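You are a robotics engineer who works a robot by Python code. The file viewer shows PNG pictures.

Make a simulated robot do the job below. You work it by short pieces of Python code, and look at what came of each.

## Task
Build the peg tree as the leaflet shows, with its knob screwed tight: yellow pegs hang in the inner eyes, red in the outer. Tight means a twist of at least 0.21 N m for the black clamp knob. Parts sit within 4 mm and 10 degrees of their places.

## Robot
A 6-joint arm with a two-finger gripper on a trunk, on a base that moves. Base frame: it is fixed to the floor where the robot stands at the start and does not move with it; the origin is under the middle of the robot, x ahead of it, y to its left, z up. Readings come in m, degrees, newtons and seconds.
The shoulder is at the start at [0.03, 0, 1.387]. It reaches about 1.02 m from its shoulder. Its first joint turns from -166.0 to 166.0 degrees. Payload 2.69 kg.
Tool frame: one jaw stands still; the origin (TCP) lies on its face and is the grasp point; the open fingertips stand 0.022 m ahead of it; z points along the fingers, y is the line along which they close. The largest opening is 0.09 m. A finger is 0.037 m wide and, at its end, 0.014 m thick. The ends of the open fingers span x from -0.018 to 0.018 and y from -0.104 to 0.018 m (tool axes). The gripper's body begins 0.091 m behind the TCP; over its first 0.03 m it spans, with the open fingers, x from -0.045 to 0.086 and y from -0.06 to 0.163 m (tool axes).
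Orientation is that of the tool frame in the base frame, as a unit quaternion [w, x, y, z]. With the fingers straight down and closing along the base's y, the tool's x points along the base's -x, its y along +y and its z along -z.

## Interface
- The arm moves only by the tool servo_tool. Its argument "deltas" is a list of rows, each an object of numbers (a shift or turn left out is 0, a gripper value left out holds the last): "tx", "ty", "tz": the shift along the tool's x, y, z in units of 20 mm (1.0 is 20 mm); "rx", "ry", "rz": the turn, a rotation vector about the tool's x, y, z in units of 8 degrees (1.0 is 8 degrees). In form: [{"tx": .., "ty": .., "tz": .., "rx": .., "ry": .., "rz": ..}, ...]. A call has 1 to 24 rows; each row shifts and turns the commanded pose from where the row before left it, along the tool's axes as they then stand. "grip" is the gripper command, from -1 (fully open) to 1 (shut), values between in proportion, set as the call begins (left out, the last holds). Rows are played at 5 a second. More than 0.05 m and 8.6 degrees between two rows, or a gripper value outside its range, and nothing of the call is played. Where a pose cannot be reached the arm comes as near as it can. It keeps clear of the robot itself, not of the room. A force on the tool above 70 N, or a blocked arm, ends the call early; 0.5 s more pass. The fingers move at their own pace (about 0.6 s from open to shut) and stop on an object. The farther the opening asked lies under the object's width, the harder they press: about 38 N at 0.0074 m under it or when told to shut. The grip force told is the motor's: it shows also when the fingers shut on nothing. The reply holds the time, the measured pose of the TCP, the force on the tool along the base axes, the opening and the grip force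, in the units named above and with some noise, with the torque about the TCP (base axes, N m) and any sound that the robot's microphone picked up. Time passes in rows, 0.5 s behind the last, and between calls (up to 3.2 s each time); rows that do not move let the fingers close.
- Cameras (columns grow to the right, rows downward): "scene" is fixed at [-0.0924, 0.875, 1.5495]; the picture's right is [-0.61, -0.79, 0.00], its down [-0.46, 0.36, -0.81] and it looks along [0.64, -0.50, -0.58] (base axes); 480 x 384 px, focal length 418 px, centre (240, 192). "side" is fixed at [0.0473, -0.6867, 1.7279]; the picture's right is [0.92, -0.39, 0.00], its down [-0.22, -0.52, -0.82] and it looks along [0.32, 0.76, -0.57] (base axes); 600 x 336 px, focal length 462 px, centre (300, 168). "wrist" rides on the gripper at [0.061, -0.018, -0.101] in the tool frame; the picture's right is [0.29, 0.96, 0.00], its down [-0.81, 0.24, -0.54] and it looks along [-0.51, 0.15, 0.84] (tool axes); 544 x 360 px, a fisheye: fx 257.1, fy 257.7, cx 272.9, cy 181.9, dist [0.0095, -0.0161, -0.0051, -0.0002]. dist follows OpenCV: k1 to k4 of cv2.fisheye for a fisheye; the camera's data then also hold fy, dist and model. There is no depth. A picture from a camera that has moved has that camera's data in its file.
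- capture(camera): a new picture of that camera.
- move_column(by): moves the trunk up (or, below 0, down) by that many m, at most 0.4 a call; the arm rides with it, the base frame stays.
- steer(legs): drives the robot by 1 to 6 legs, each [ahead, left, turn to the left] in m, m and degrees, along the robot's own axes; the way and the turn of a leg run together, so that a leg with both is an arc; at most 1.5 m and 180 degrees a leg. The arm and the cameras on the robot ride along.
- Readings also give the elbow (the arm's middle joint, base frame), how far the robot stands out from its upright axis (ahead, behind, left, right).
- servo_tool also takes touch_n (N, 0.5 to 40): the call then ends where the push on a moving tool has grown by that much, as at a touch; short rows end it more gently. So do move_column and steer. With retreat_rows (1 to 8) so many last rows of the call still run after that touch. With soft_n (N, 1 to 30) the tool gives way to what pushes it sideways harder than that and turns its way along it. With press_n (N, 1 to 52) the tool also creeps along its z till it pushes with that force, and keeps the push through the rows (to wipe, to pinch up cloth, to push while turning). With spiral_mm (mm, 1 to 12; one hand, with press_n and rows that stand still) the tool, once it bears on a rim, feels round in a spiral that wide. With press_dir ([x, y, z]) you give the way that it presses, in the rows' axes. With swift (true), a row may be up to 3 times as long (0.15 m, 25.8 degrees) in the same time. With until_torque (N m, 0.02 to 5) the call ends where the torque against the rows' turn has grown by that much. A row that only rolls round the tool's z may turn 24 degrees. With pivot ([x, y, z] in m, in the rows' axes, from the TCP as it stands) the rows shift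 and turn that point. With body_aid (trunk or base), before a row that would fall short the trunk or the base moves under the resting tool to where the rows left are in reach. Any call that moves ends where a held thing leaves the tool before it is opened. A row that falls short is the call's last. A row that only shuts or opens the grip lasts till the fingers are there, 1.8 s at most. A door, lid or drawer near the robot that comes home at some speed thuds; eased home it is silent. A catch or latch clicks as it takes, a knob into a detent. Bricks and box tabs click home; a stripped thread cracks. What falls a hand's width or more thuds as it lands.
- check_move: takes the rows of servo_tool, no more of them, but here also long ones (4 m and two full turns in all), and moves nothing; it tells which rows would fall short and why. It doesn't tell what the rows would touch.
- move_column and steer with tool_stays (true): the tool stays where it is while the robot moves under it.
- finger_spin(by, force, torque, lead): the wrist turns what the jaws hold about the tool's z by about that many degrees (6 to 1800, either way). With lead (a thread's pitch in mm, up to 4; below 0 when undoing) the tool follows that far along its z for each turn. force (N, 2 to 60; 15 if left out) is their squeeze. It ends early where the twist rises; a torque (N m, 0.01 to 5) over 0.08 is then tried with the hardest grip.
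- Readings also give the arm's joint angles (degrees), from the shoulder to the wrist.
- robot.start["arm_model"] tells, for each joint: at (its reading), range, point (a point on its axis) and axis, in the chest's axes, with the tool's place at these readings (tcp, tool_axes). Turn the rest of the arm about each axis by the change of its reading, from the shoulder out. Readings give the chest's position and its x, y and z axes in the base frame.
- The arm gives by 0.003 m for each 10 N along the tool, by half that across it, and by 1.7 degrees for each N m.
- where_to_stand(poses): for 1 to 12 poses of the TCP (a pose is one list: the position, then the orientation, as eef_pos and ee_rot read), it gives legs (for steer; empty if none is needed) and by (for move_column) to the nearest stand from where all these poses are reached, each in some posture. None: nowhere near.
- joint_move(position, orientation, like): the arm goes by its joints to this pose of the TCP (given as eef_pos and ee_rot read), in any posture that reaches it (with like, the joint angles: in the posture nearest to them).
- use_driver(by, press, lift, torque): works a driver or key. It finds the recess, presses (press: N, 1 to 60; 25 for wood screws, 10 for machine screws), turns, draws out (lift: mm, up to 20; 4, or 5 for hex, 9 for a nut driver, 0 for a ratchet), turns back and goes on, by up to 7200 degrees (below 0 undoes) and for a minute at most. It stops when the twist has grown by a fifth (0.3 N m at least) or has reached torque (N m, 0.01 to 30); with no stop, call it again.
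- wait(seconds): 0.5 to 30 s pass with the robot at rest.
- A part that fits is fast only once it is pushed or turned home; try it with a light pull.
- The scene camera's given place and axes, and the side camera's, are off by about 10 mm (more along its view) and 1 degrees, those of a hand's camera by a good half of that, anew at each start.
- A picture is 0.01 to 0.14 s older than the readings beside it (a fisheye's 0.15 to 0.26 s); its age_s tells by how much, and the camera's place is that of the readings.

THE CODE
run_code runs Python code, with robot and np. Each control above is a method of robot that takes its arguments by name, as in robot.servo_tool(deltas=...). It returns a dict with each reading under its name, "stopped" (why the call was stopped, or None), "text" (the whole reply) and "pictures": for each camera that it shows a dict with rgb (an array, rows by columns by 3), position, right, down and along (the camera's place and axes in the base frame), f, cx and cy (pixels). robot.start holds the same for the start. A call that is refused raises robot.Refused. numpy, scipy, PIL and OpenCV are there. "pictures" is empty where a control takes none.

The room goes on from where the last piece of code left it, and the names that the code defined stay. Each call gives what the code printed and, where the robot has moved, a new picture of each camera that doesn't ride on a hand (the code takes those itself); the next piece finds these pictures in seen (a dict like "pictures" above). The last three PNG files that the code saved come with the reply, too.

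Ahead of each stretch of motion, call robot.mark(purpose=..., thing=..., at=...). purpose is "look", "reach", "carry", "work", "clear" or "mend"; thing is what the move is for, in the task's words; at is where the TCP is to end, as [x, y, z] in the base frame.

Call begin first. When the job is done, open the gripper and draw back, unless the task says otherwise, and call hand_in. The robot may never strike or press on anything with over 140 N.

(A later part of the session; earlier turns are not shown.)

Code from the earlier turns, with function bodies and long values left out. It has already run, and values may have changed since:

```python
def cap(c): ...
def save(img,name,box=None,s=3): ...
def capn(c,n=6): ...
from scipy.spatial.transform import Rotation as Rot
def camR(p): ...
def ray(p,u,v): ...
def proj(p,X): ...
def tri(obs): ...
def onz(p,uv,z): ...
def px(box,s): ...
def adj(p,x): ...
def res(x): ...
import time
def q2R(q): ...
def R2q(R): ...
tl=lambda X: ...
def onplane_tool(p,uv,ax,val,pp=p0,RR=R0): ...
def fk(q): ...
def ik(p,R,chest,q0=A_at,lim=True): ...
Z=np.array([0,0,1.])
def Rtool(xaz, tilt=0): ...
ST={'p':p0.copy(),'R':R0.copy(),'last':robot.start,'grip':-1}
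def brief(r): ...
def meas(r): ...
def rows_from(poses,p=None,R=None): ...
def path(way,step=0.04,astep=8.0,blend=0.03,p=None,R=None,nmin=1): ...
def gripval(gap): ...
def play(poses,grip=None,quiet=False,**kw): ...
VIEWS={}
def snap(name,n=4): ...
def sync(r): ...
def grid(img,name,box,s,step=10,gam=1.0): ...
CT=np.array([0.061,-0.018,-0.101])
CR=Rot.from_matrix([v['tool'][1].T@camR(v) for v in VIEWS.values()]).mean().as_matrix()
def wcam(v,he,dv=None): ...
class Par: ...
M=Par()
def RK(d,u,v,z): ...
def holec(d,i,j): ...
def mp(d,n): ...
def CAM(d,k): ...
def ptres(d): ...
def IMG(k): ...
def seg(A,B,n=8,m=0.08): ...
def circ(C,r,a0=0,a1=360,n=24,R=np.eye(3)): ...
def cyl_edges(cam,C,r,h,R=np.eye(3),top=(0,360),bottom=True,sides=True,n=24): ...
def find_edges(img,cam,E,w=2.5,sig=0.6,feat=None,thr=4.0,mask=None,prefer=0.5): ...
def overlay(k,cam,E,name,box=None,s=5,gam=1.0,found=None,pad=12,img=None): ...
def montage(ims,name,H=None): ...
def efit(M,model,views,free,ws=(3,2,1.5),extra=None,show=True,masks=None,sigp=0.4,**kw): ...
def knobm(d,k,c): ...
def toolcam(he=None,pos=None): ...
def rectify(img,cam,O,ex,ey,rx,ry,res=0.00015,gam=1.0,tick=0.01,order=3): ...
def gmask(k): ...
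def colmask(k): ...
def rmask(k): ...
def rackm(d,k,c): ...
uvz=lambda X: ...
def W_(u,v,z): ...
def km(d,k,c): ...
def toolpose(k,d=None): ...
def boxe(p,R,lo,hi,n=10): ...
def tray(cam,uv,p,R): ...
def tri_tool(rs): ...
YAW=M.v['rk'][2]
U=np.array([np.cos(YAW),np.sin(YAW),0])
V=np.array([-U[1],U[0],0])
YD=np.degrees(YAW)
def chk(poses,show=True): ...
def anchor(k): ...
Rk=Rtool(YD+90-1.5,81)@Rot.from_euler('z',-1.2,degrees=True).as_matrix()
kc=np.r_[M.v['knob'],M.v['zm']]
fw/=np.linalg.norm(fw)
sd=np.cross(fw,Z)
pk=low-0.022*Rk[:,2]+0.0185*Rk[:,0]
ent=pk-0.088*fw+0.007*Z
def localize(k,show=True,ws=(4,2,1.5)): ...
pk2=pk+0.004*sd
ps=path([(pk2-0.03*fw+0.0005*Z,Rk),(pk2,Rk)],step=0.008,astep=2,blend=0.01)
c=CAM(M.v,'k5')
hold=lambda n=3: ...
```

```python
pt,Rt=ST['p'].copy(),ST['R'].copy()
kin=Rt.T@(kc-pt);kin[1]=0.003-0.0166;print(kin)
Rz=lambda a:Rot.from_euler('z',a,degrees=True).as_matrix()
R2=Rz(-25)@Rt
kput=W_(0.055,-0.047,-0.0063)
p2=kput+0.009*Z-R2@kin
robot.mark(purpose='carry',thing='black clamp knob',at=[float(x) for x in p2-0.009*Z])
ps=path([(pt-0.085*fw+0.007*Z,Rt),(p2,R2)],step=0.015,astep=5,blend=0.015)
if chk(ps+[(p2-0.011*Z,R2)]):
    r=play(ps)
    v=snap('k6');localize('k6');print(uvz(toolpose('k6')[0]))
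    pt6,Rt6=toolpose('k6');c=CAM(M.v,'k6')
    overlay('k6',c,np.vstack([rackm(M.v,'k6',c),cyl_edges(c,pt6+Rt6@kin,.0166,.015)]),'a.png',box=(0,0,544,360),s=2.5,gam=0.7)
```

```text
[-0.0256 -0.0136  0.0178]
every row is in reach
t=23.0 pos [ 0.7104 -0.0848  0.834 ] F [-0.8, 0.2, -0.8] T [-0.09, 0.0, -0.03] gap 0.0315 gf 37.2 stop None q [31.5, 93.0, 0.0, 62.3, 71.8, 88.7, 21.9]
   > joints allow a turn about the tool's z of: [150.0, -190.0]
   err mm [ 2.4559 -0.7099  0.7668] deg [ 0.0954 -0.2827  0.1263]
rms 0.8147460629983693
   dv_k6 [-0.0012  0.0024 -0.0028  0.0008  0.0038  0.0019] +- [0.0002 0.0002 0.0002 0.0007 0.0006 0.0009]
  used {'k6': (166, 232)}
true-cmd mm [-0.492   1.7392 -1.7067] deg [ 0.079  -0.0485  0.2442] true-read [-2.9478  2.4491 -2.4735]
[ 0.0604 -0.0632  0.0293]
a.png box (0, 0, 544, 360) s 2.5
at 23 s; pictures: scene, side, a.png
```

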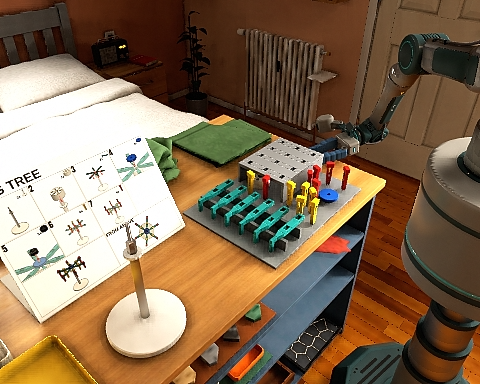

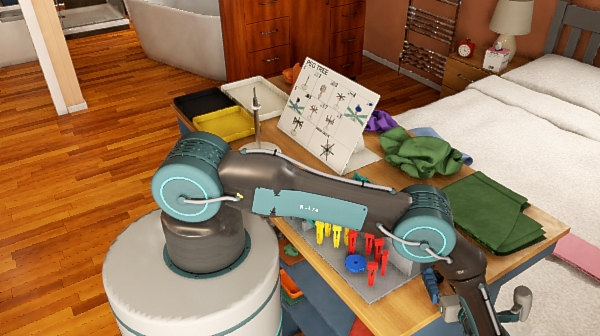

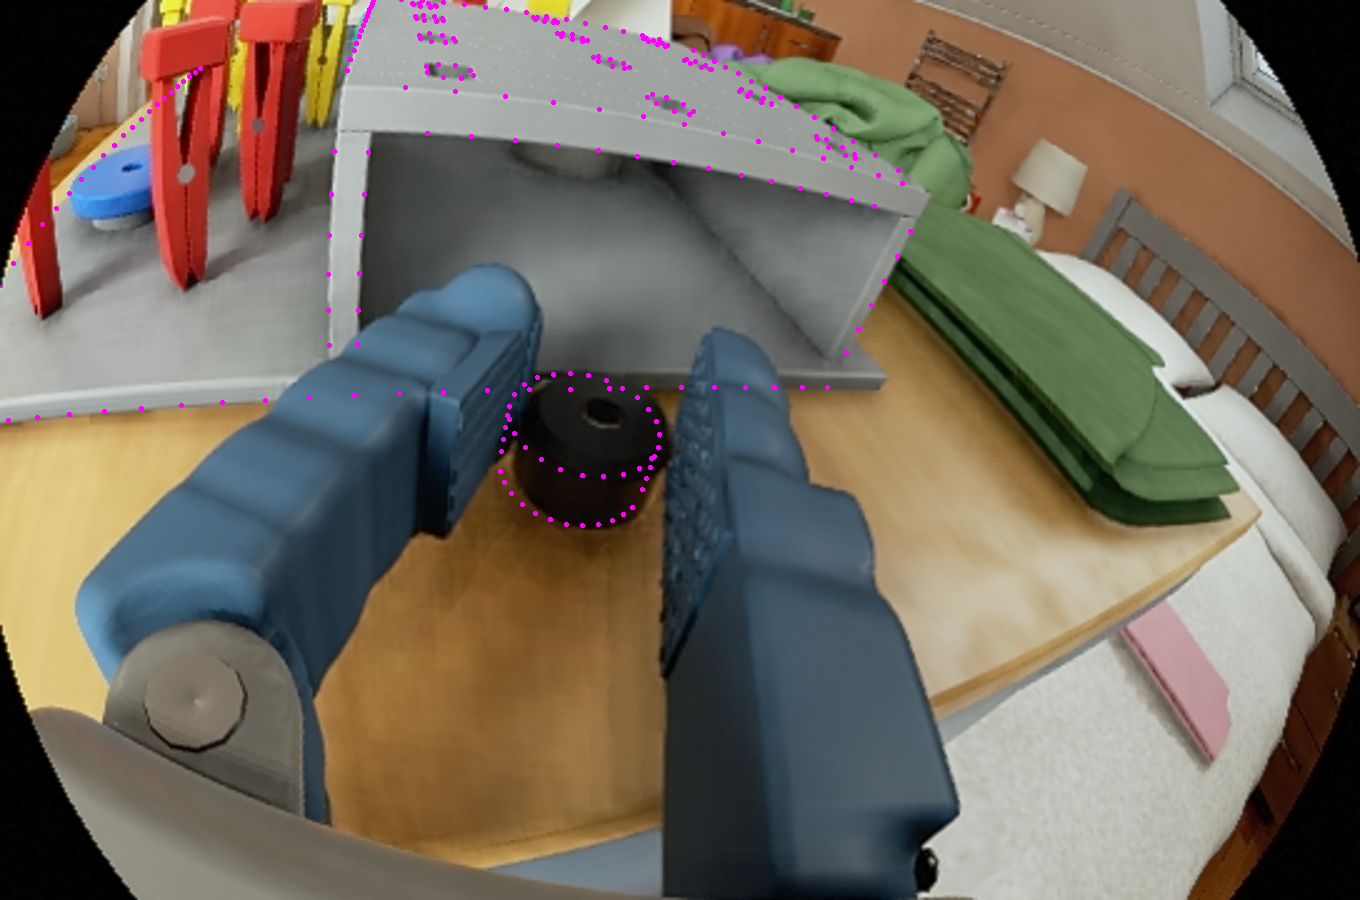

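```python
anchor('k6')
p_,R_=ST['p'].copy(),ST['R'].copy()
r=play([(p_-0.002*i*Z,R_) for i in range(1,7)],touch_n=2.5)
v=snap('k7');localize('k7');print(uvz(toolpose('k7')[0]),uvz(toolpose('k7')[0]+R_@kin))
vs=['start','s1','s2','k1','k2','k3','k4','k5','k6','k7']
for k in vs: M.pri['dv_'+k]=(np.zeros(6),np.array([.0008]*3+[.0012]*3))
F=efit(M,rackm,vs,['he','rk','zt','zm','L','pitch','hole','th','mat','mt']+['dv_'+k for k in vs],ws=(1.5,),masks=rmask,extra=lambda d:ptres(d)*0.7,sigp=0.5)
print('cam in tool',CT+CR@M.v['he'][:3])
for k in vs: print(k,(toolpose(k)[0]-VIEWS[k]['tool'][0])*1000,np.degrees(Rot.from_matrix(toolpose(k)[1]@VIEWS[k]['tool'][1].T).as_rotvec()))
```

```text
t=24.9 pos [ 0.711  -0.0854  0.8229] F [0.6, 0.3, 1.8] T [0.06, -0.05, -0.01] gap 0.0315 gf 36.7 stop stopped in row 6: the force on the tool changed by as much as was asked; the commanded pose now lies on the row's line, as far along as the tool got q [31.5, 94.6, 0.0, 60.5, 71.9, 88.8, 22.1]
   > joints allow a turn about the tool's z of: [150.0, -190.0]
   > stopped in row 6: the force on the tool changed by as much as was asked; the commanded pose now lies on the row's line, as far along as the tool got
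   err mm [ 3.5478 -3.0491  3.3735] deg [-0.0511 -0.3052 -0.4045]
rms 0.9421186516607915
   dv_k7 [-0.0005  0.001  -0.0023  0.0015  0.0022 -0.0006] +- [0.0002 0.0002 0.0001 0.0007 0.0007 0.001 ]
  used {'k7': (150, 232)}
true-cmd mm [-3.0176  3.6146 -0.3013] deg [0.0534 0.2243 0.3409] true-read [-3.0176  3.6146 -0.3013]
[ 0.061  -0.0628  0.0204] [ 0.0554 -0.0447 -0.0079]
rms 0.7807466650548573
   he [ 0.0035  0.0045  0.0004 -0.002   0.0012  0.0076] +- [0.0004 0.0004 0.0006 0.0006 0.0008 0.001 ]
   rk [ 0.636  -0.0322  0.1911] +- [0.0004 0.0003 0.0011]
   zt 0.87324 +- 0.00042
   zm 0.80241 +- 0.00045
   L [0.1706 0.2107] +- [0.0003 0.0004]
   pitch [0.0603 0.0553] +- [0.0001 0.0001]
   hole [0.0113 0.0171] +- [0.0001 0.0001]
   th [0.0101 0.0076] +- [0.0001 0.0001]
   mat [-0.1398 -0.0069  0.1889  0.4291] +- [0.0003 0.0002 0.0005 0.0014]
   mt 0.00651 +- 0.00029
   dv_start [-0.0003  0.0004  0.0005  0.0004  0.0003 -0.0001] +- [0.0006 0.0006 0.0006 0.001  0.001  0.0009]
   dv_s1 [ 0.0001  0.0003 -0.0009 -0.0005 -0.0001  0.0006] +- [0.0005 0.0005 0.0006 0.001  0.001  0.0009]
   dv_s2 [-0.0013  0.0001 -0.0003  0.0007  0.0002  0.0006] +- [0.0005 0.0005 0.0005 0.001  0.001  0.0008]
   dv_k1 [-0.0004 -0.0006  0.0024  0.0019 -0.0009 -0.0003] +- [0.0003 0.0003 0.0003 0.0008 0.0008 0.0008]
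   dv_k2 [ 0.0003  0.0005  0.0011 -0.0002 -0.0014  0.001 ] +- [0.0003 0.0003 0.0003 0.0007 0.0007 0.0008]
   dv_k3 [ 0.0013 -0.0011  0.0001 -0.0018 -0.0005  0.0005] +- [0.0003 0.0003 0.0003 0.0007 0.0007 0.0008]
   dv_k4 [ 0.0008  0.0006 -0.0007  0.0011  0.0005 -0.0015] +- [0.0003 0.0003 0.0003 0.0006 0.0007 0.0008]
   dv_k5 [-0.0008  0.0001 -0.0013 -0.0009  0.0012  0.0001] +- [0.0003 0.0004 0.0003 0.0007 0.0007 0.0008]
   dv_k6 [-0.001   0.0014 -0.0016 -0.0001  0.0018  0.0018] +- [0.0004 0.0004 0.0003 0.0007 0.0007 0.0008]
   dv_k7 [-0.0002 -0.     -0.001   0.0004  0.0005 -0.0003] +- [0.0004 0.0004 0.0003 0.0008 0.0008 0.0009]
  used {'start': (86, 232), 's1': (163, 232), 's2': (155, 232), 'k1': (160, 232), 'k2': (161, 232), 'k3': (172, 232), 'k4': (178, 232), 'k5': (127, 200), 'k6': (169, 232), 'k7': (151, 232)}
cam in tool [ 0.0582 -0.0135 -0.103 ]
start [-1.3171  0.2271  0.7064] [ 0.083  -0.0076  0.1243]
s1 [-0.2844 -0.7115  0.2465] [-0.0323  0.0432 -0.0022]
s2 [-1.0421 -0.0916 -0.4623] [ 0.0179 -0.0325  0.0194]
k1 [-1.4035 -0.0978  0.5102] [ 0.1052  0.0348 -0.0332]
k2 [-0.2864  0.5402 -0.6886] [-0.0107  0.1339  0.2365]
k3 [-0.0518 -0.9711  0.548 ] [-0.2306  0.0224  0.026 ]
k4 [-0.3447 -0.6143 -0.1535] [-0.0058 -0.0317 -0.1347]
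k5 [-0.9651 -0.555  -0.6362] [0.012  0.0271 0.0918]
k6 [-2.5931  1.4736 -1.3018] [-0.0677  0.1205  0.1101]
k7 [-2.6079  2.5711  0.8938] [-0.0064  0.1288  0.3586]
at 25 s; pictures: scene, side
```

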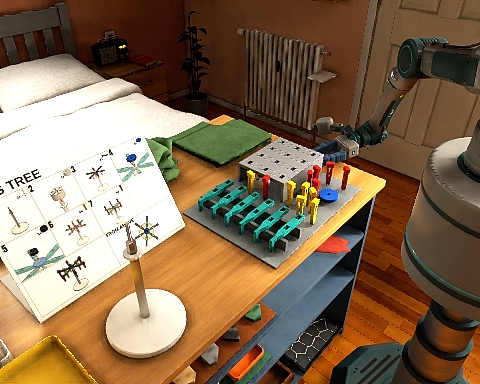

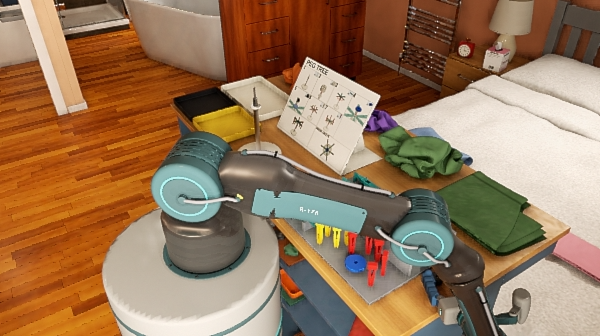

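```python
def upd():
    global YAW,U,V,YD
    YAW=M.v['rk'][2];U=np.array([np.cos(YAW),np.sin(YAW),0]);V=np.array([-U[1],U[0],0]);YD=np.degrees(YAW)
upd()
O=W_(0,0,0.079)
rectify(IMG('s2'),CAM(M.v,'s2'),O,U,V,(-0.15,0.19),(-0.02,0.27),res=0.00028).save('a.png')
rectify(IMG('s1'),CAM(M.v,'s1'),O,U,V,(-0.15,0.19),(-0.02,0.27),res=0.00028).save('b.png')
montage([grid(IMG('k4'),'/tmp/t.png',(10,5,125,135),7,gam=.7),grid(IMG('k6'),'/tmp/t.png',(45,0,140,130),7,gam=.7)],'c.png')
```

```text
at 25 s; pictures: b.png, t.png, c.png
```

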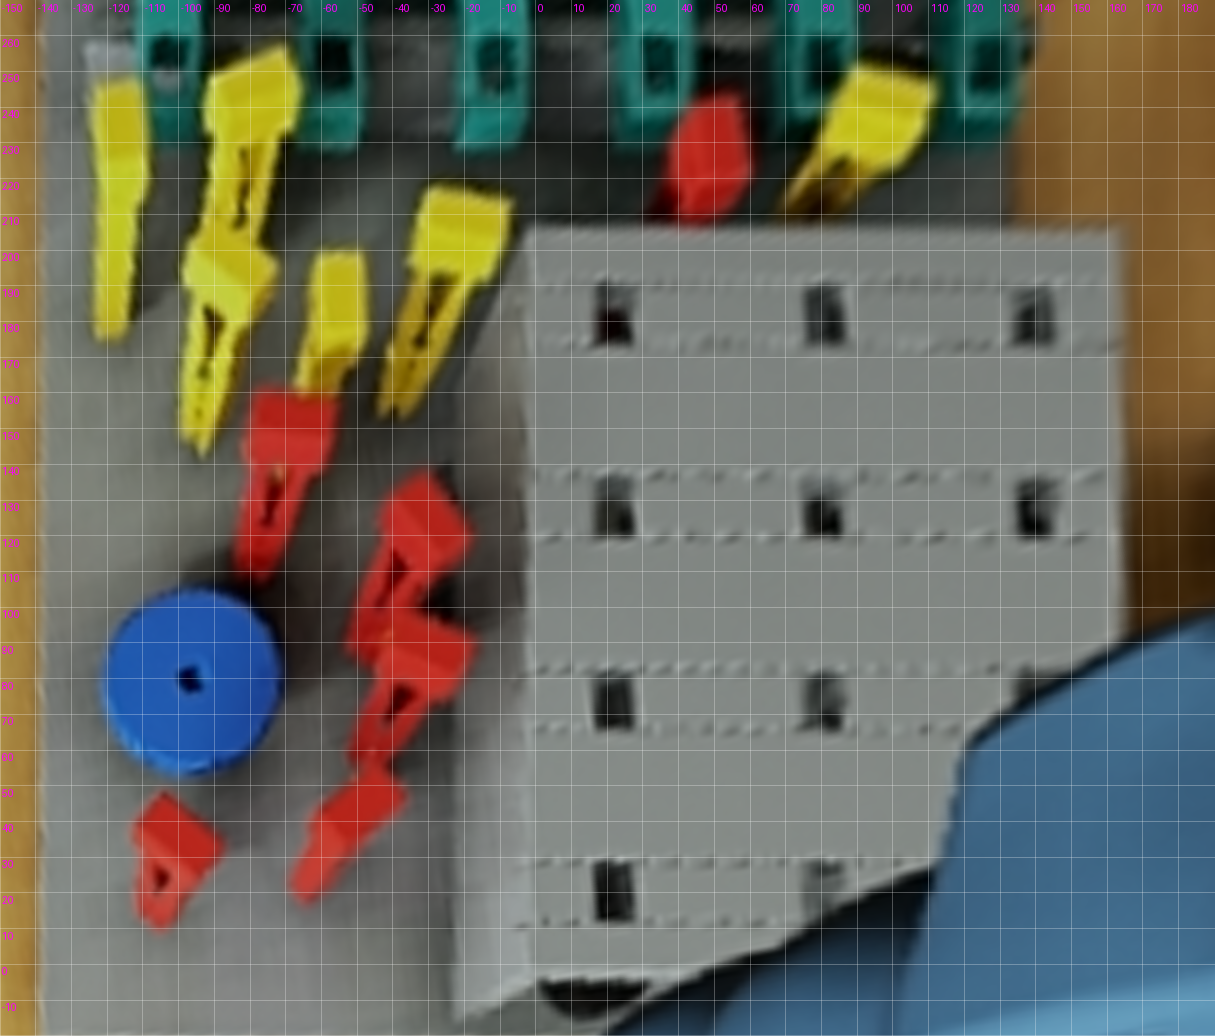

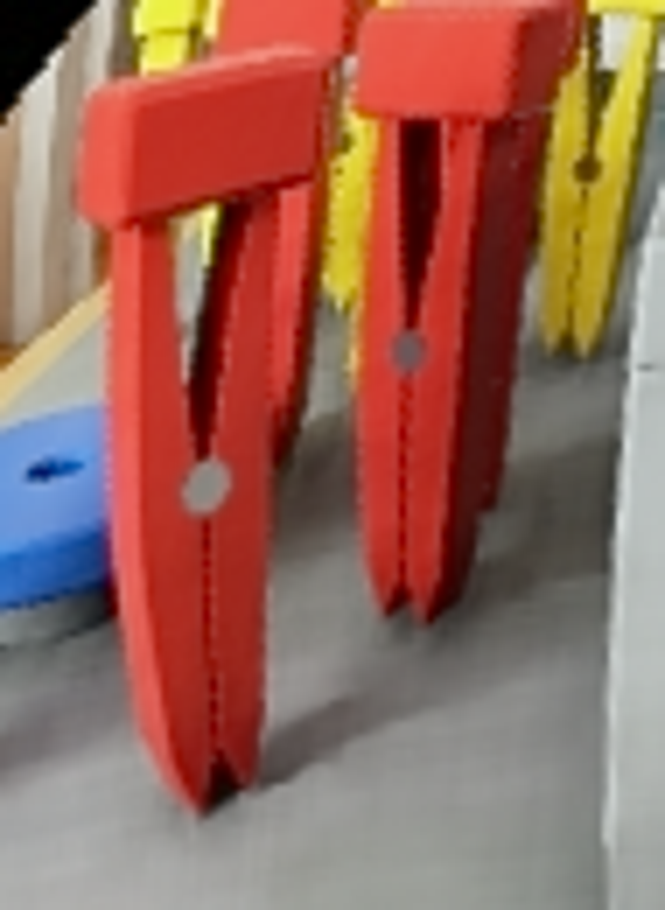

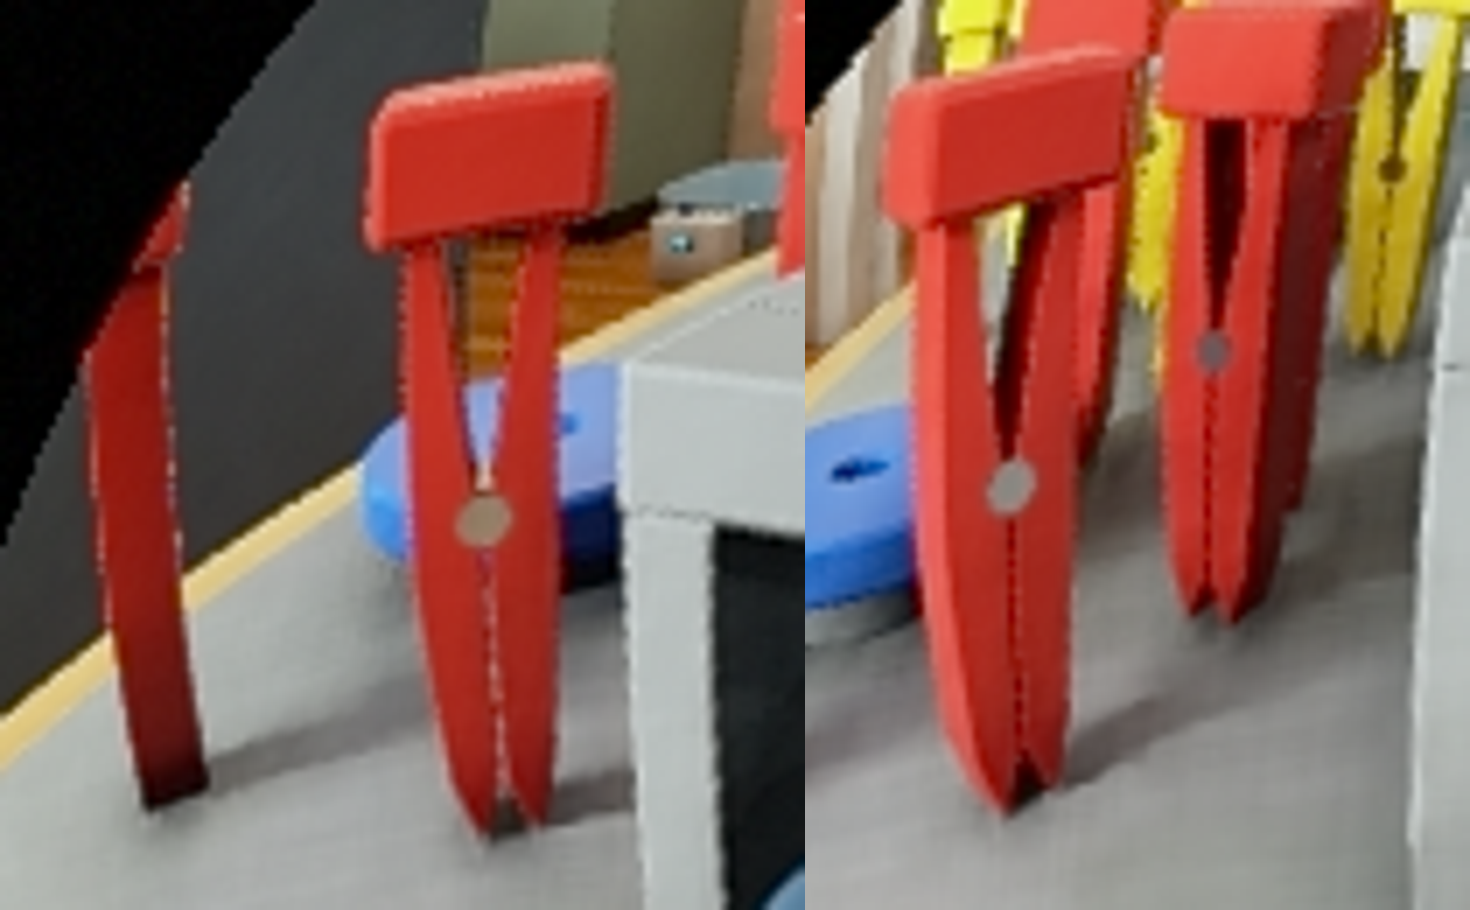

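```python
from scipy.spatial import ConvexHull
def prism(poly,y0,y1):
    """convex polygon in (x,z), counter-clockwise or not, extruded along y -> vertices"""
    poly=np.asarray(poly,float);n=len(poly)
    return np.vstack([np.c_[poly[:,0],np.full(n,y0),poly[:,1]],np.c_[poly[:,0],np.full(n,y1),poly[:,1]]])
def prism_topo(n):
    faces=[list(range(n)),list(range(n,2*n))]+[[i,(i+1)%n,n+(i+1)%n,n+i] for i in range(n)]
    edges=[(i,(i+1)%n,0,2+i) for i in range(n)]+[(n+i,n+(i+1)%n,1,2+i) for i in range(n)]+[(i,n+i,2+(i-1)%n,2+i) for i in range(n)]
    return faces,np.array(edges)
TOPO={n:prism_topo(n) for n in range(3,25)}
def planes(Vt):
    faces,_=TOPO[len(Vt)//2];c=Vt.mean(0);N=[]
    for f in faces:
        p=Vt[f];n=np.cross(p-p.mean(0),np.roll(p,-1,0)-p.mean(0)).sum(0);n/=np.linalg.norm(n)+1e-15
        if n@(p[0]-c)<0:n=-n
        N.append(np.r_[n,n@p.mean(0)])
    return np.array(N)
def blocked(o_,X,PL,eps=0.0006):
    d=X-o_;L=np.linalg.norm(d,axis=1);d=d/L[:,None];b=np.zeros(len(X),bool)
    for N in PL:
        den=d@N[:,:3].T;num=(N[:,3]-1e-4)-N[:,:3]@o_
        with np.errstate(divide='ignore',invalid='ignore'): t=num/den
        t0=np.where(den<0,t,-1e9).max(1);t1=np.where(den>0,t,1e9).min(1)
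        b|=(t0<t1)&(t0<L-eps)&(t1>0)
    return b
def part_samples(Vt,cnt):
    _,ed=TOPO[len(Vt)//2];ei=np.repeat(np.arange(len(ed)),cnt);tt=np.concatenate([(np.arange(n)+0.5)/n*0.8+0.1 if n>1 else np.array([0.5]*n) for n in cnt])
    A=Vt[ed[ei,0]];B=Vt[ed[ei,1]];d=B-A
    return np.hstack([A+tt[:,None]*d,d/(np.linalg.norm(d,axis=1,keepdims=True)+1e-12)]),ei
def sil_flags(Vt,ei,o_,crease=False):
    _,ed=TOPO[len(Vt)//2];N=planes(Vt);fr=N[:,:3]@o_-N[:,3]>0
    return ((fr[ed[:,2]]|fr[ed[:,3]]) if crease else (fr[ed[:,2]]!=fr[ed[:,3]]))[ei]
def boxv(lo,hi): return prism([(lo[0],lo[2]),(hi[0],lo[2]),(hi[0],hi[2]),(lo[0],hi[2])],lo[1],hi[1])
# peg frame: origin at the head's top centre, x along the head, z up
M.add('pg',[0.024,0.012,0.012,0.078],[.003,.003,.003,.004]);M.add('ps',[0.016,0.009,0.011,0.006],[.002]*4)
def peg_local(d):
    w,t,h,H=d['pg'];sw,st,w2,w3=d['ps']
    return [boxv((-w/2,-t/2,-h),(w/2,t/2,0)),prism([(-sw/2,-h),(-sw/2,-0.045),(-w2/2,-H+0.008),(-w3/2,-H),(w3/2,-H),(w2/2,-H+0.008),(sw/2,-0.045),(sw/2,-h)],-st/2,st/2)]
PEG0={'r1':(-100,36,-40),'r2':(-49,46,42),'r3':(-29,90,-20),'r4':(-29,127,-50),'r5':(-68,155,-10),'y4':(-55,189,95),'y3':(-87,199,-40),'y1':(-117,235,92),'y2':(-81,248,22),'y5':(-19,211,-10),'r6':(52,232,103),'y6':(100,245,-17)}
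for k,(u_,v_,a_) in PEG0.items(): M.add(k,[u_/1000,v_/1000,np.radians(a_)])
def Rzr(a): c,s=np.cos(a),np.sin(a);return np.array([[c,-s,0],[s,c,0],[0,0,1.]])
def peg_pose(d,n): return RK(d,d[n][0],d[n][1],d['zm']+d['pg'][3]),Rzr(d[n][2]+d['rk'][2])
def peg_parts(d,n):
    p,R=peg_pose(d,n);return [v@R.T+p for v in peg_local(d)]
CNT_H=np.array([4,2,4,2]*2+[2]*4);CNT_S=np.array([4,3,1,0,1,3,4,0]*2+[0,0,0,2,2,0,0,0])
def rack_parts(d):
    Lu,Lv=d['L'];t,w=d['th'];H=d['zt']-d['zm'];o_=RK(d,0,0,d['zm']);R=Rzr(d['rk'][2])
    return [v@R.T+o_ for v in (boxv((0,0,H-t),(Lu,Lv,H)),boxv((0,0,0),(w,Lv,H)),boxv((Lu-w,0,0),(Lu,Lv,H)))]
STANDING=list(PEG0)
def pegm_for(names,present=None):
    def model(d,k,c):
        E=[];meta=[]
        for n in names:
            for Vt,cnt in zip(peg_parts(d,n),(CNT_H,CNT_S)):
                e,ei=part_samples(Vt,cnt);E.append(e);meta.append((n,Vt,ei))
        if d is not M.v: return np.vstack(E)
        pres=present or VIEWS.get(k,{}).get('standing',list(PEG0));o_=c['position']
        PL={n:[planes(v) for v in peg_parts(d,n)] for n in pres};RP=[planes(v) for v in rack_parts(d)];out=[]
        for e,(n,Vt,ei) in zip(E,meta):
            f=sil_flags(Vt,ei,o_)&~blocked(o_,e[:,:3],sum(PL.values(),[])+RP)&(n in pres)
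            # drop samples with a like-coloured part right behind or beside them
            dv=e[:,:3]-o_;L=np.linalg.norm(dv,axis=1,keepdims=True);dv/=L;nn=np.cross(dv,e[:,3:6]);nn/=np.linalg.norm(nn,axis=1,keepdims=True)+1e-12
            nn*=np.sign(np.sum(nn*(e[:,:3]-Vt.mean(0)),1))[:,None]
            same=sum([v for m,v in PL.items() if m[0]==n[0]],[])
            for px_ in (1.0,2.5):
                Xo=e[:,:3]+nn*L*px_/c['f'];f&=~blocked(o_,o_+(Xo-o_)*3,same)
            out.append(np.c_[e,f])
        return np.vstack(out)
    return model
def fred(I): return np.clip((I[...,0]-1.3*I[...,1]-0.0*I[...,2])/(I[...,0]+25)*200,0,90)
def fyel(I): return np.clip((I[...,1]-1.6*I[...,2])/(I[...,1]+25)*160,0,120)
reds=[n for n in PEG0 if n[0]=='r'];yels=[n for n in PEG0 if n[0]=='y']
t0=time.time()
vs=['start','s1','s2','k1','k2','k3','k4','k5','k6','k7']
F=efit(M,pegm_for(reds+yels),vs,reds+yels+['pg','ps'],ws=(4,2.5,1.5),masks=gmask,thr=8)
print(time.time()-t0)
def showpegs(k,name,names=None,box=None,s=None):
    c=CAM(M.v,k);E=pegm_for(names or STANDING)(M.v,k,c);E=E[E[:,6]>0];uv=proj(c,E[:,:3]);E=E[(uv[:,0]>0)&(uv[:,0]<544)&(uv[:,1]>0)&(uv[:,1]<360)];return overlay(k,c,E,name,box=box,s=s)
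showpegs('s2','a.png');showpegs('k6','b.png',box=(0,0,250,135),s=5);showpegs('k5','c.png',box=(20,0,330,90),s=4.5)
```

```text
rms 0.9361070912163462
   r1 [-0.1003  0.0352 -0.6917] +- [0.0001 0.0001 0.0072]
   r2 [-0.0495  0.0437  0.7134] +- [0.0001 0.0001 0.0088]
   r3 [-0.0302  0.0885 -0.4195] +- [0.0001 0.0001 0.0209]
   r4 [-0.0301  0.1244 -0.9237] +- [0.0001 0.0001 0.0133]
   r5 [-0.0682  0.1523 -0.1398] +- [0.0001 0.0001 0.022 ]
   r6 [0.0508 0.2298 1.7215] +- [0.0001 0.0003 0.0124]
   y4 [-0.0547  0.1867  1.6046] +- [0.0001 0.0002 0.0164]
   y3 [-0.0855  0.1975 -0.6843] +- [0.0001 0.0003 0.0368]
   y1 [-0.1162  0.2346  1.6831] +- [0.0001 0.0002 0.0136]
   y2 [-0.0791  0.2454  0.3528] +- [0.0001 0.0002 0.0335]
   y5 [-0.0203  0.2079 -0.2014] +- [0.0001 0.0002 0.0248]
   y6 [ 0.0979  0.2417 -0.2958] +- [0.0001 0.0003 0.0282]
   pg [0.0231 0.0133 0.0132 0.0806] +- [0.0001 0.0001 0.0001 0.0001]
   ps [0.0161 0.0093 0.0121 0.0048] +- [0.0001 0.0001 0.0002 0.0002]
  used {'start': (288, 816), 's1': (276, 816), 's2': (263, 816), 'k1': (69, 816), 'k2': (76, 816), 'k3': (72, 816), 'k4': (91, 816), 'k5': (56, 816), 'k6': (76, 816), 'k7': (66, 816)}
63.75088167190552
a.png box (349, 62, 525, 255) s 5.18
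b.png box (0, 0, 250, 135) s 5
c.png box (20, 0, 330, 90) s 4.5
at 25 s; pictures: a.png, b.png, c.png
```

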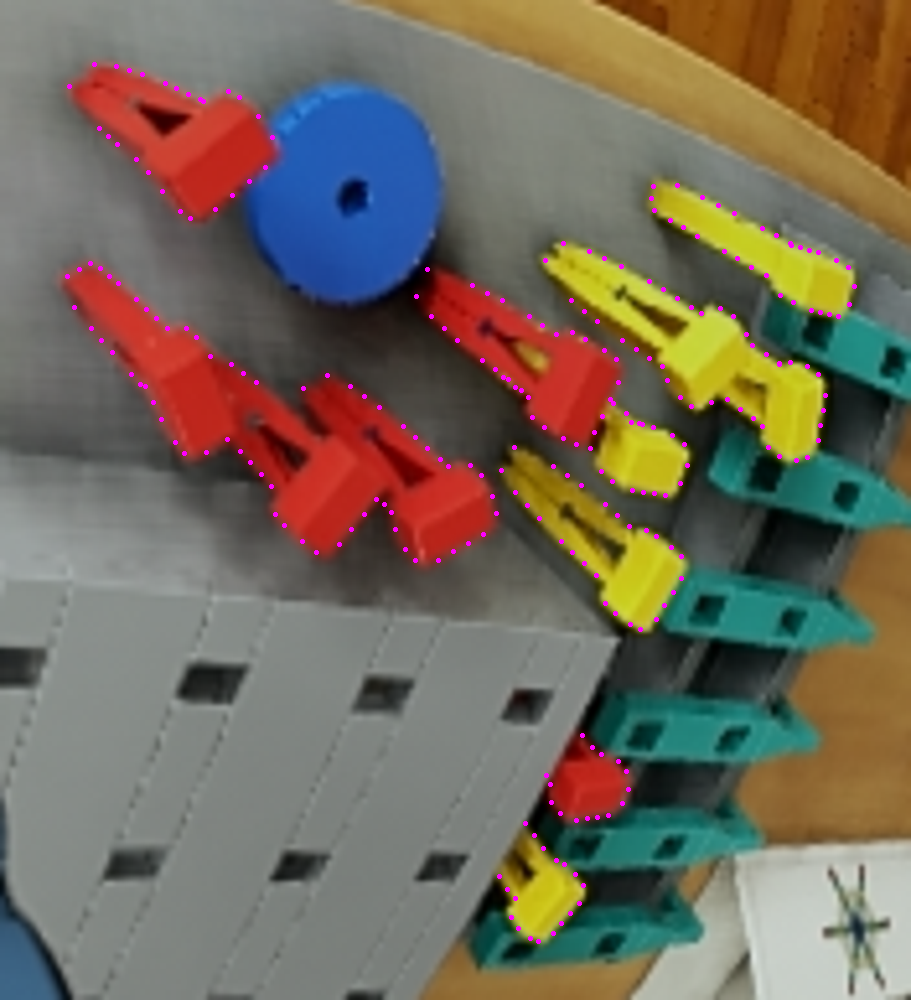

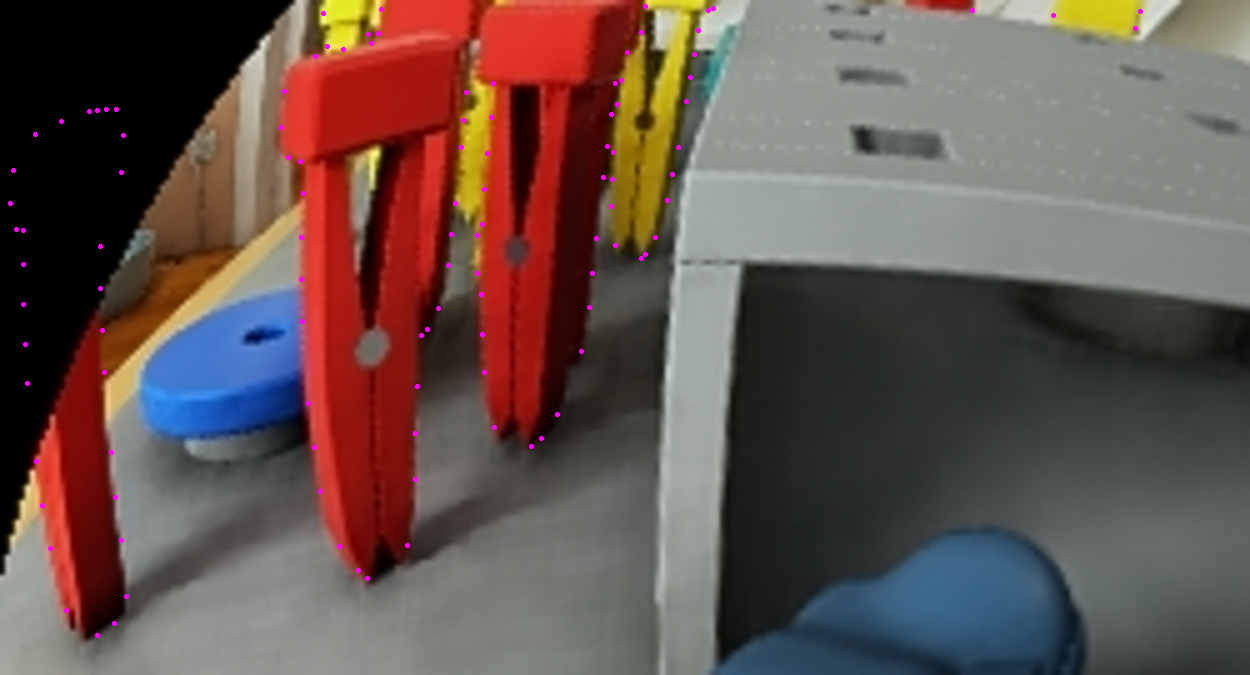

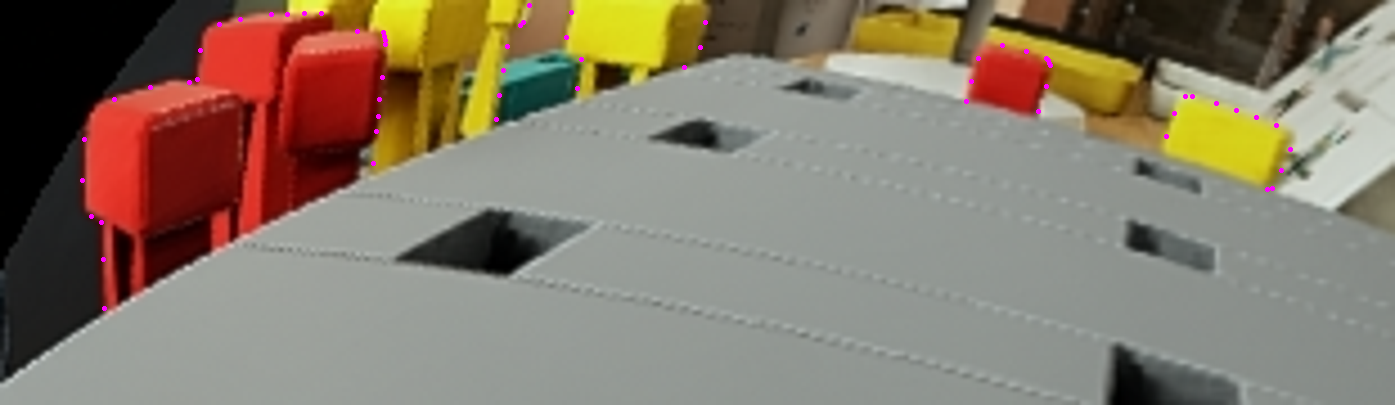

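```python
M.fit(ptres,['cS','cD'],show=False)
M.add('hub',[0.112,0.188]);M.add('hd',[0.024,0.03])
def hubC(d): return RK(d,d['hub'][0],d['hub'][1],d['zm'])
ims=[]
for k in ('k6','k7','S'):
    c=CAM(M.v,k);ims.append(overlay(k,c,cyl_edges(c,hubC(M.v),*M.v['hd']),None,s=9,gam=0.5,pad=12))
montage(ims,'a.png')
rectify(IMG('k7'),CAM(M.v,'k7'),W_(0,0,0),U,V,(0,0.18),(0.1,0.25),res=0.0002,gam=.5).save('b.png')
rectify(IMG('S'),CAM(M.v,'S'),W_(0,0,0),U,V,(0.03,0.2),(0.1,0.27),res=0.0002,gam=.6).save('c.png')
```

```text
at 25 s; pictures: a.png, b.png, c.png
```

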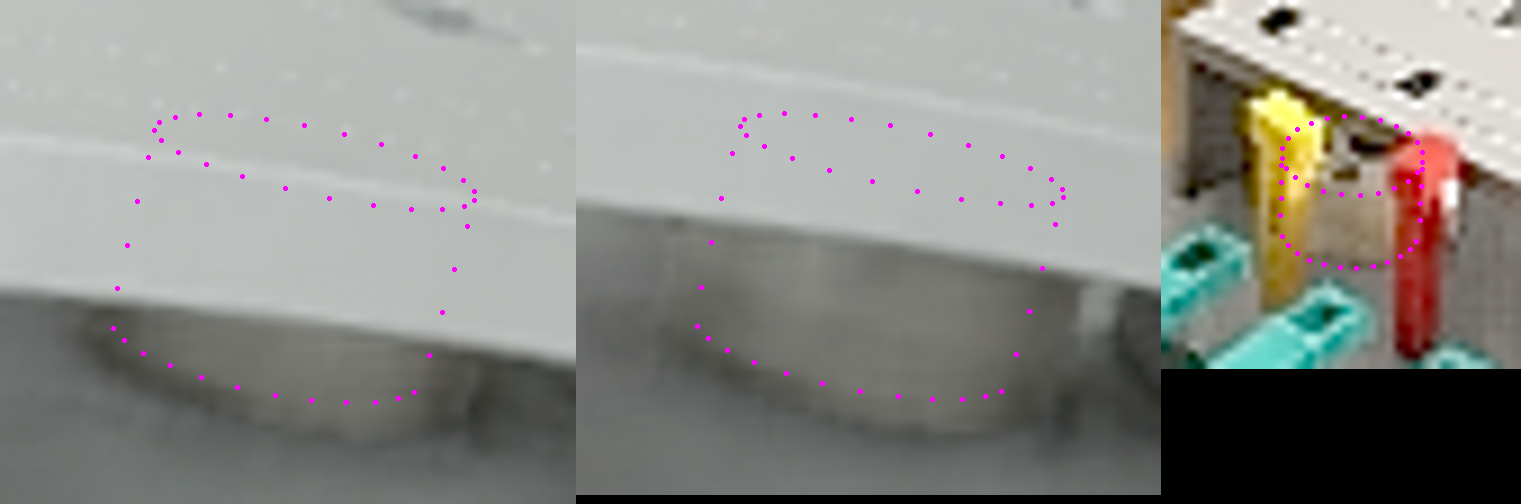

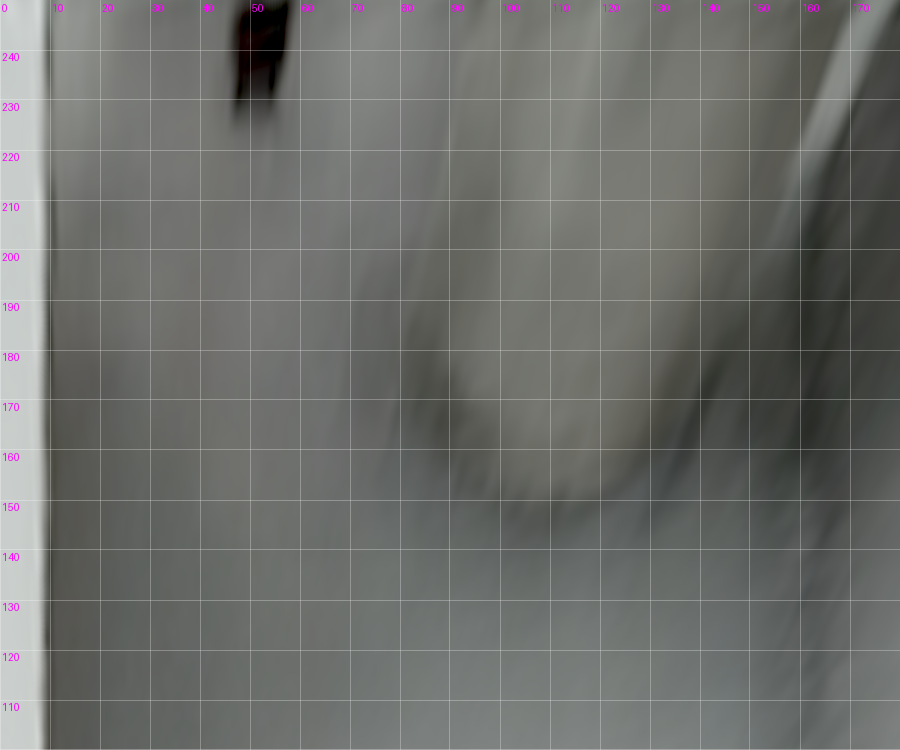

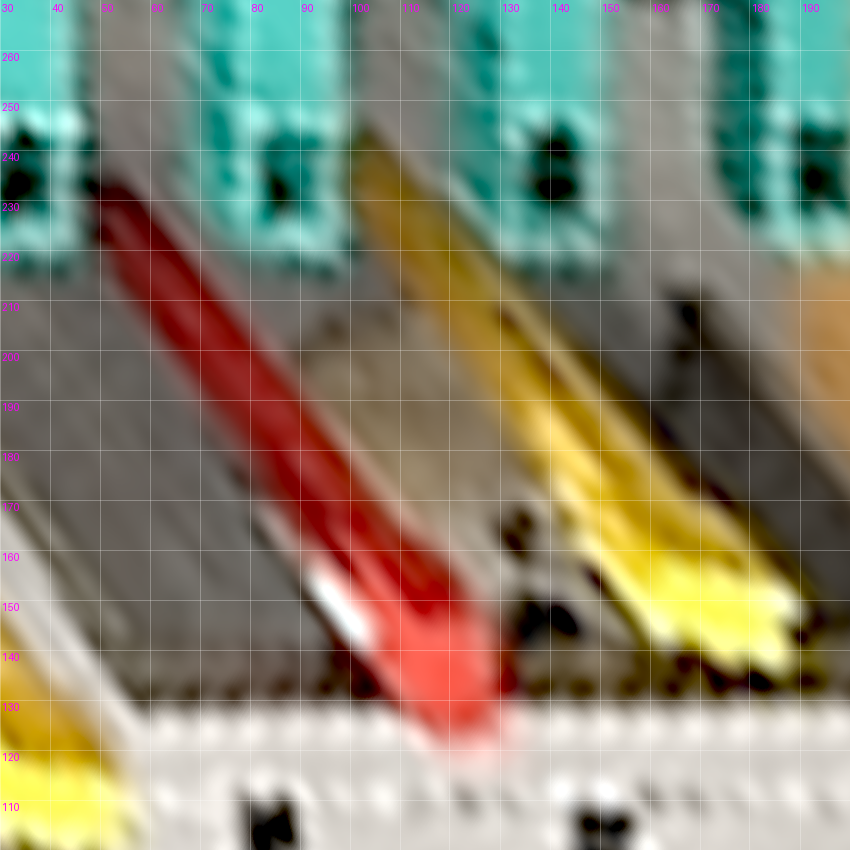

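```python
anchor('k7');pt,Rt=ST['p'].copy(),ST['R'].copy()
kin[1]=0.005-0.0163;KNOB=pt+Rt@kin;KNOB[2]=M.v['zm']-M.v['mt'];print(KNOB)
py6,Ry6=peg_pose(M.v,'y6');az6=YD+np.degrees(M.v['y6'][2])+180;print(py6,az6)
BASEMOVE=np.array([-0.04,0.31,0])
Rup=Rtool(az6);pup=np.r_[py6[:2],0.965]-BASEMOVE+0.008*Rup[:,1]
robot.mark(purpose='clear',thing='black clamp knob',at=[float(x) for x in pup])
p1=pt+0.003*Rt[:,1]+0.04*Z
ps1=hold(1)+[(pt+0.003*Rt[:,1]+0.002*Z,Rt),(pt+0.003*Rt[:,1]+0.012*Z,Rt)]
ps2=path([(p1,Rt),(pup,Rup)],step=0.03,astep=7.5,p=ps1[-1][0],R=Rt,blend=0.015)
print(len(ps2))
if chk(ps1+ps2):
    r=play(ps1+ps2,grip=gripval(0.045))
    v=snap('t1');save(v['rgb'],'a.png',None,2.5)
```

```text
[ 0.7017 -0.0668  0.7959]
[0.6862 0.2237 0.883 ] 174.00269922409524
18
every row is in reach
t=29.8 pos [ 0.7298 -0.0785  0.9653] F [-0.3, -0.5, 0.2] T [0.0, -0.01, -0.02] gap 0.0446 gf 0.1 stop None q [7.6, 50.6, 0.0, 93.0, -0.3, 36.1, -1.0]
   > joints allow a turn about the tool's z of: [170.0, -170.0]
   err mm [ 2.7149 -0.1095  0.3   ] deg [-0.235  -0.1025 -0.3115]
at 30 s; pictures: scene, side, a.png
```

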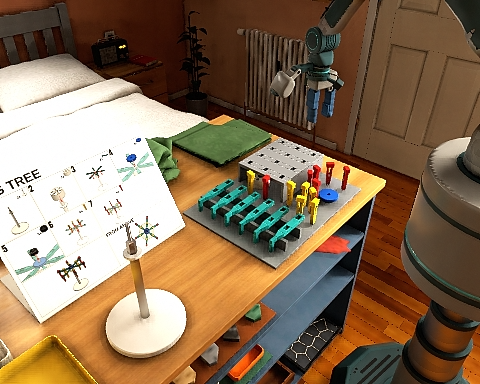

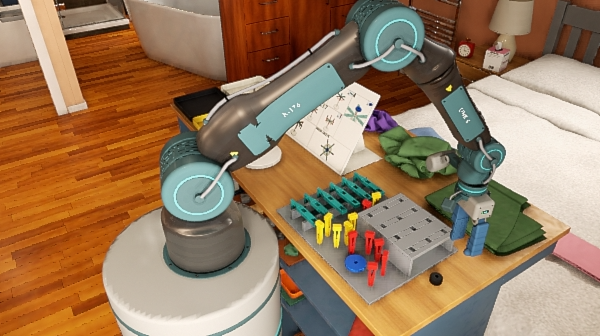

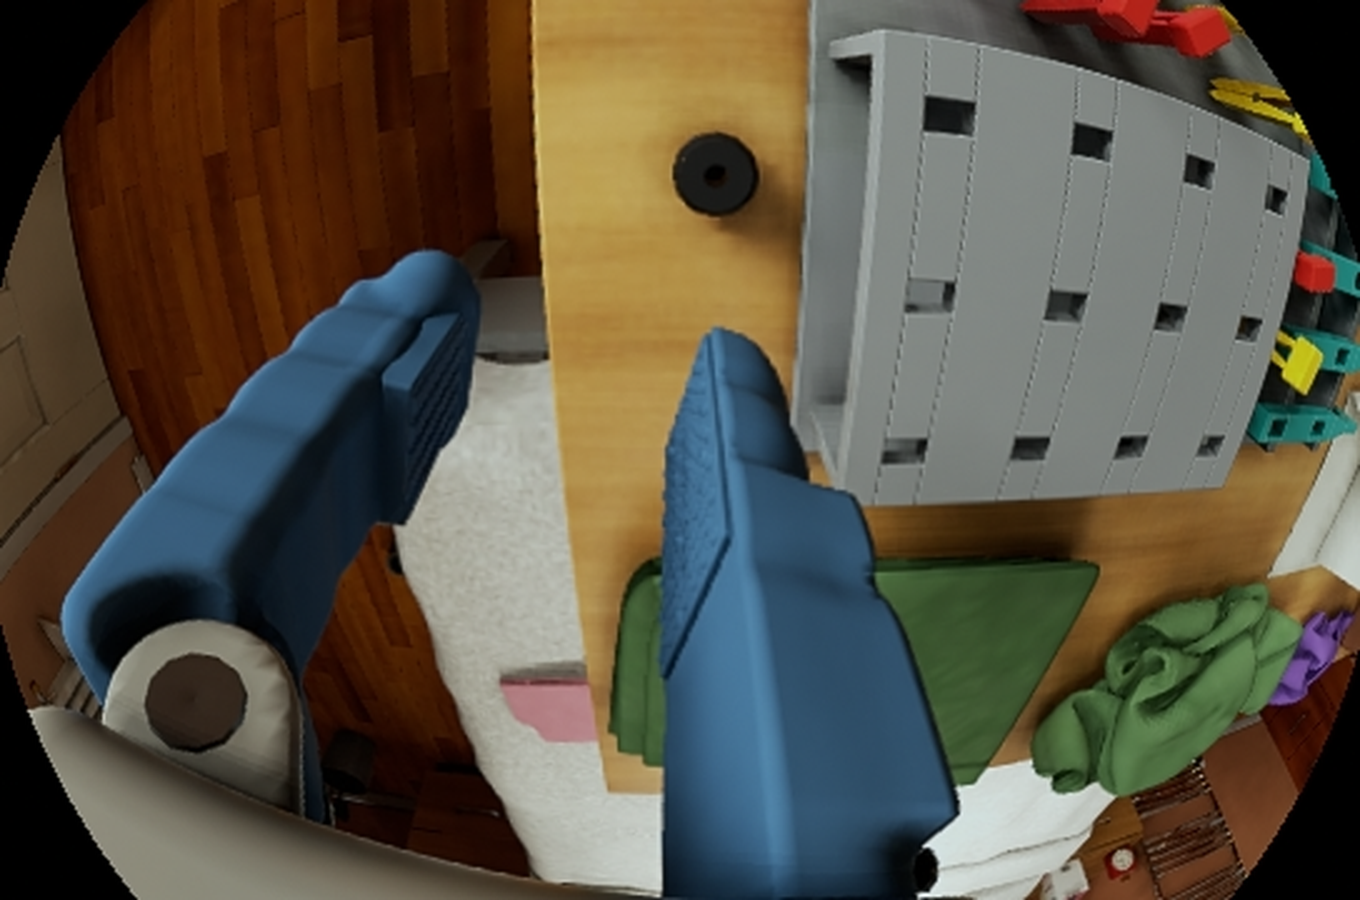

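```python
localize('t1')
ztab=M.v['zm']-M.v['mt']
print(onz(CAM(M.v,'S'),(386,181),ztab),onz(CAM(M.v,'S'),(167,379),ztab),onz(CAM(M.v,'D'),(178,108),ztab),onz(CAM(M.v,'s1'),px((0,0),2)(520,30),ztab),onz(CAM(M.v,'s1'),px((0,0),2)(1000,158),ztab))
robot.mark(purpose='reach',thing='yellow peg in front of the hub',at=[float(x) for x in py6+0.013*Z])
sync(robot.steer(legs=[[-0.04,0.305,0]]))
v=snap('p1');localize('p1',ws=(6,3,1.5))
c=CAM(M.v,'p1');overlay('p1',c,rackm(M.v,'p1',c),'a.png',box=(0,0,544,360),s=2.5)
```

```text
rms 0.8271048820665333
   dv_t1 [-0.0008 -0.0005  0.0002  0.0036 -0.0003  0.001 ] +- [0.0003 0.0002 0.0002 0.001  0.0011 0.0008]
  used {'t1': (190, 232)}
true-cmd mm [ 1.2377 -1.2997  0.5545] deg [-0.058  -0.023  -0.2926] true-read [-1.4772 -1.1902  0.2545]
[ 0.4824 -0.1682  0.7959] [0.3328 0.7152 0.7959] [0.2745 1.1905 0.7959] [ 0.4885 -0.1748  0.7959] [0.3752 0.3675 0.7959]
time_s: 32.2
eef_pos: [0.689, 0.2286, 0.966]
ee_rot: [0.001, 0.055, 0.999, -0.002]
contact_force: [-0.3, 0.7, 0.1]
wrist_torque: [0.01, 0.0, 0.01]
finger_gap: 0.0446
grip_force: 0.0
joint angles: [7.6, 50.6, 0.0, 92.9, -0.4, 36.3, -0.8]
elbow: [0.4349, 0.2634, 1.4872]
trunk travel left (down, up): [-0.326, 0.214]
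robot x, y, heading: [0.0679, 0.3079, 0.3]
stands out: [0.693, 0.27, 0.27, 0.27]
chest position: [0.0719, 0.3066, 1.2568]
chest axes: [[1.0, 0.0046, -0.0037], [-0.0046, 1.0, 0.0003], [0.0037, -0.0003, 1.0]]
rms 0.7064253579929507
   dv_p1 [-0.0003 -0.0007 -0.0015  0.0013  0.0009  0.0006] +- [0.0003 0.0002 0.0003 0.0011 0.0012 0.0008]
  used {'p1': (122, 232)}
true-cmd mm [-0.9971  0.9596 -1.6182] deg [0.0063 0.1358 0.0369] true-read [-0.9971  0.9596 -1.6182]
a.png box (0, 0, 544, 360) s 2.5
at 32 s; pictures: scene, side, a.png
```

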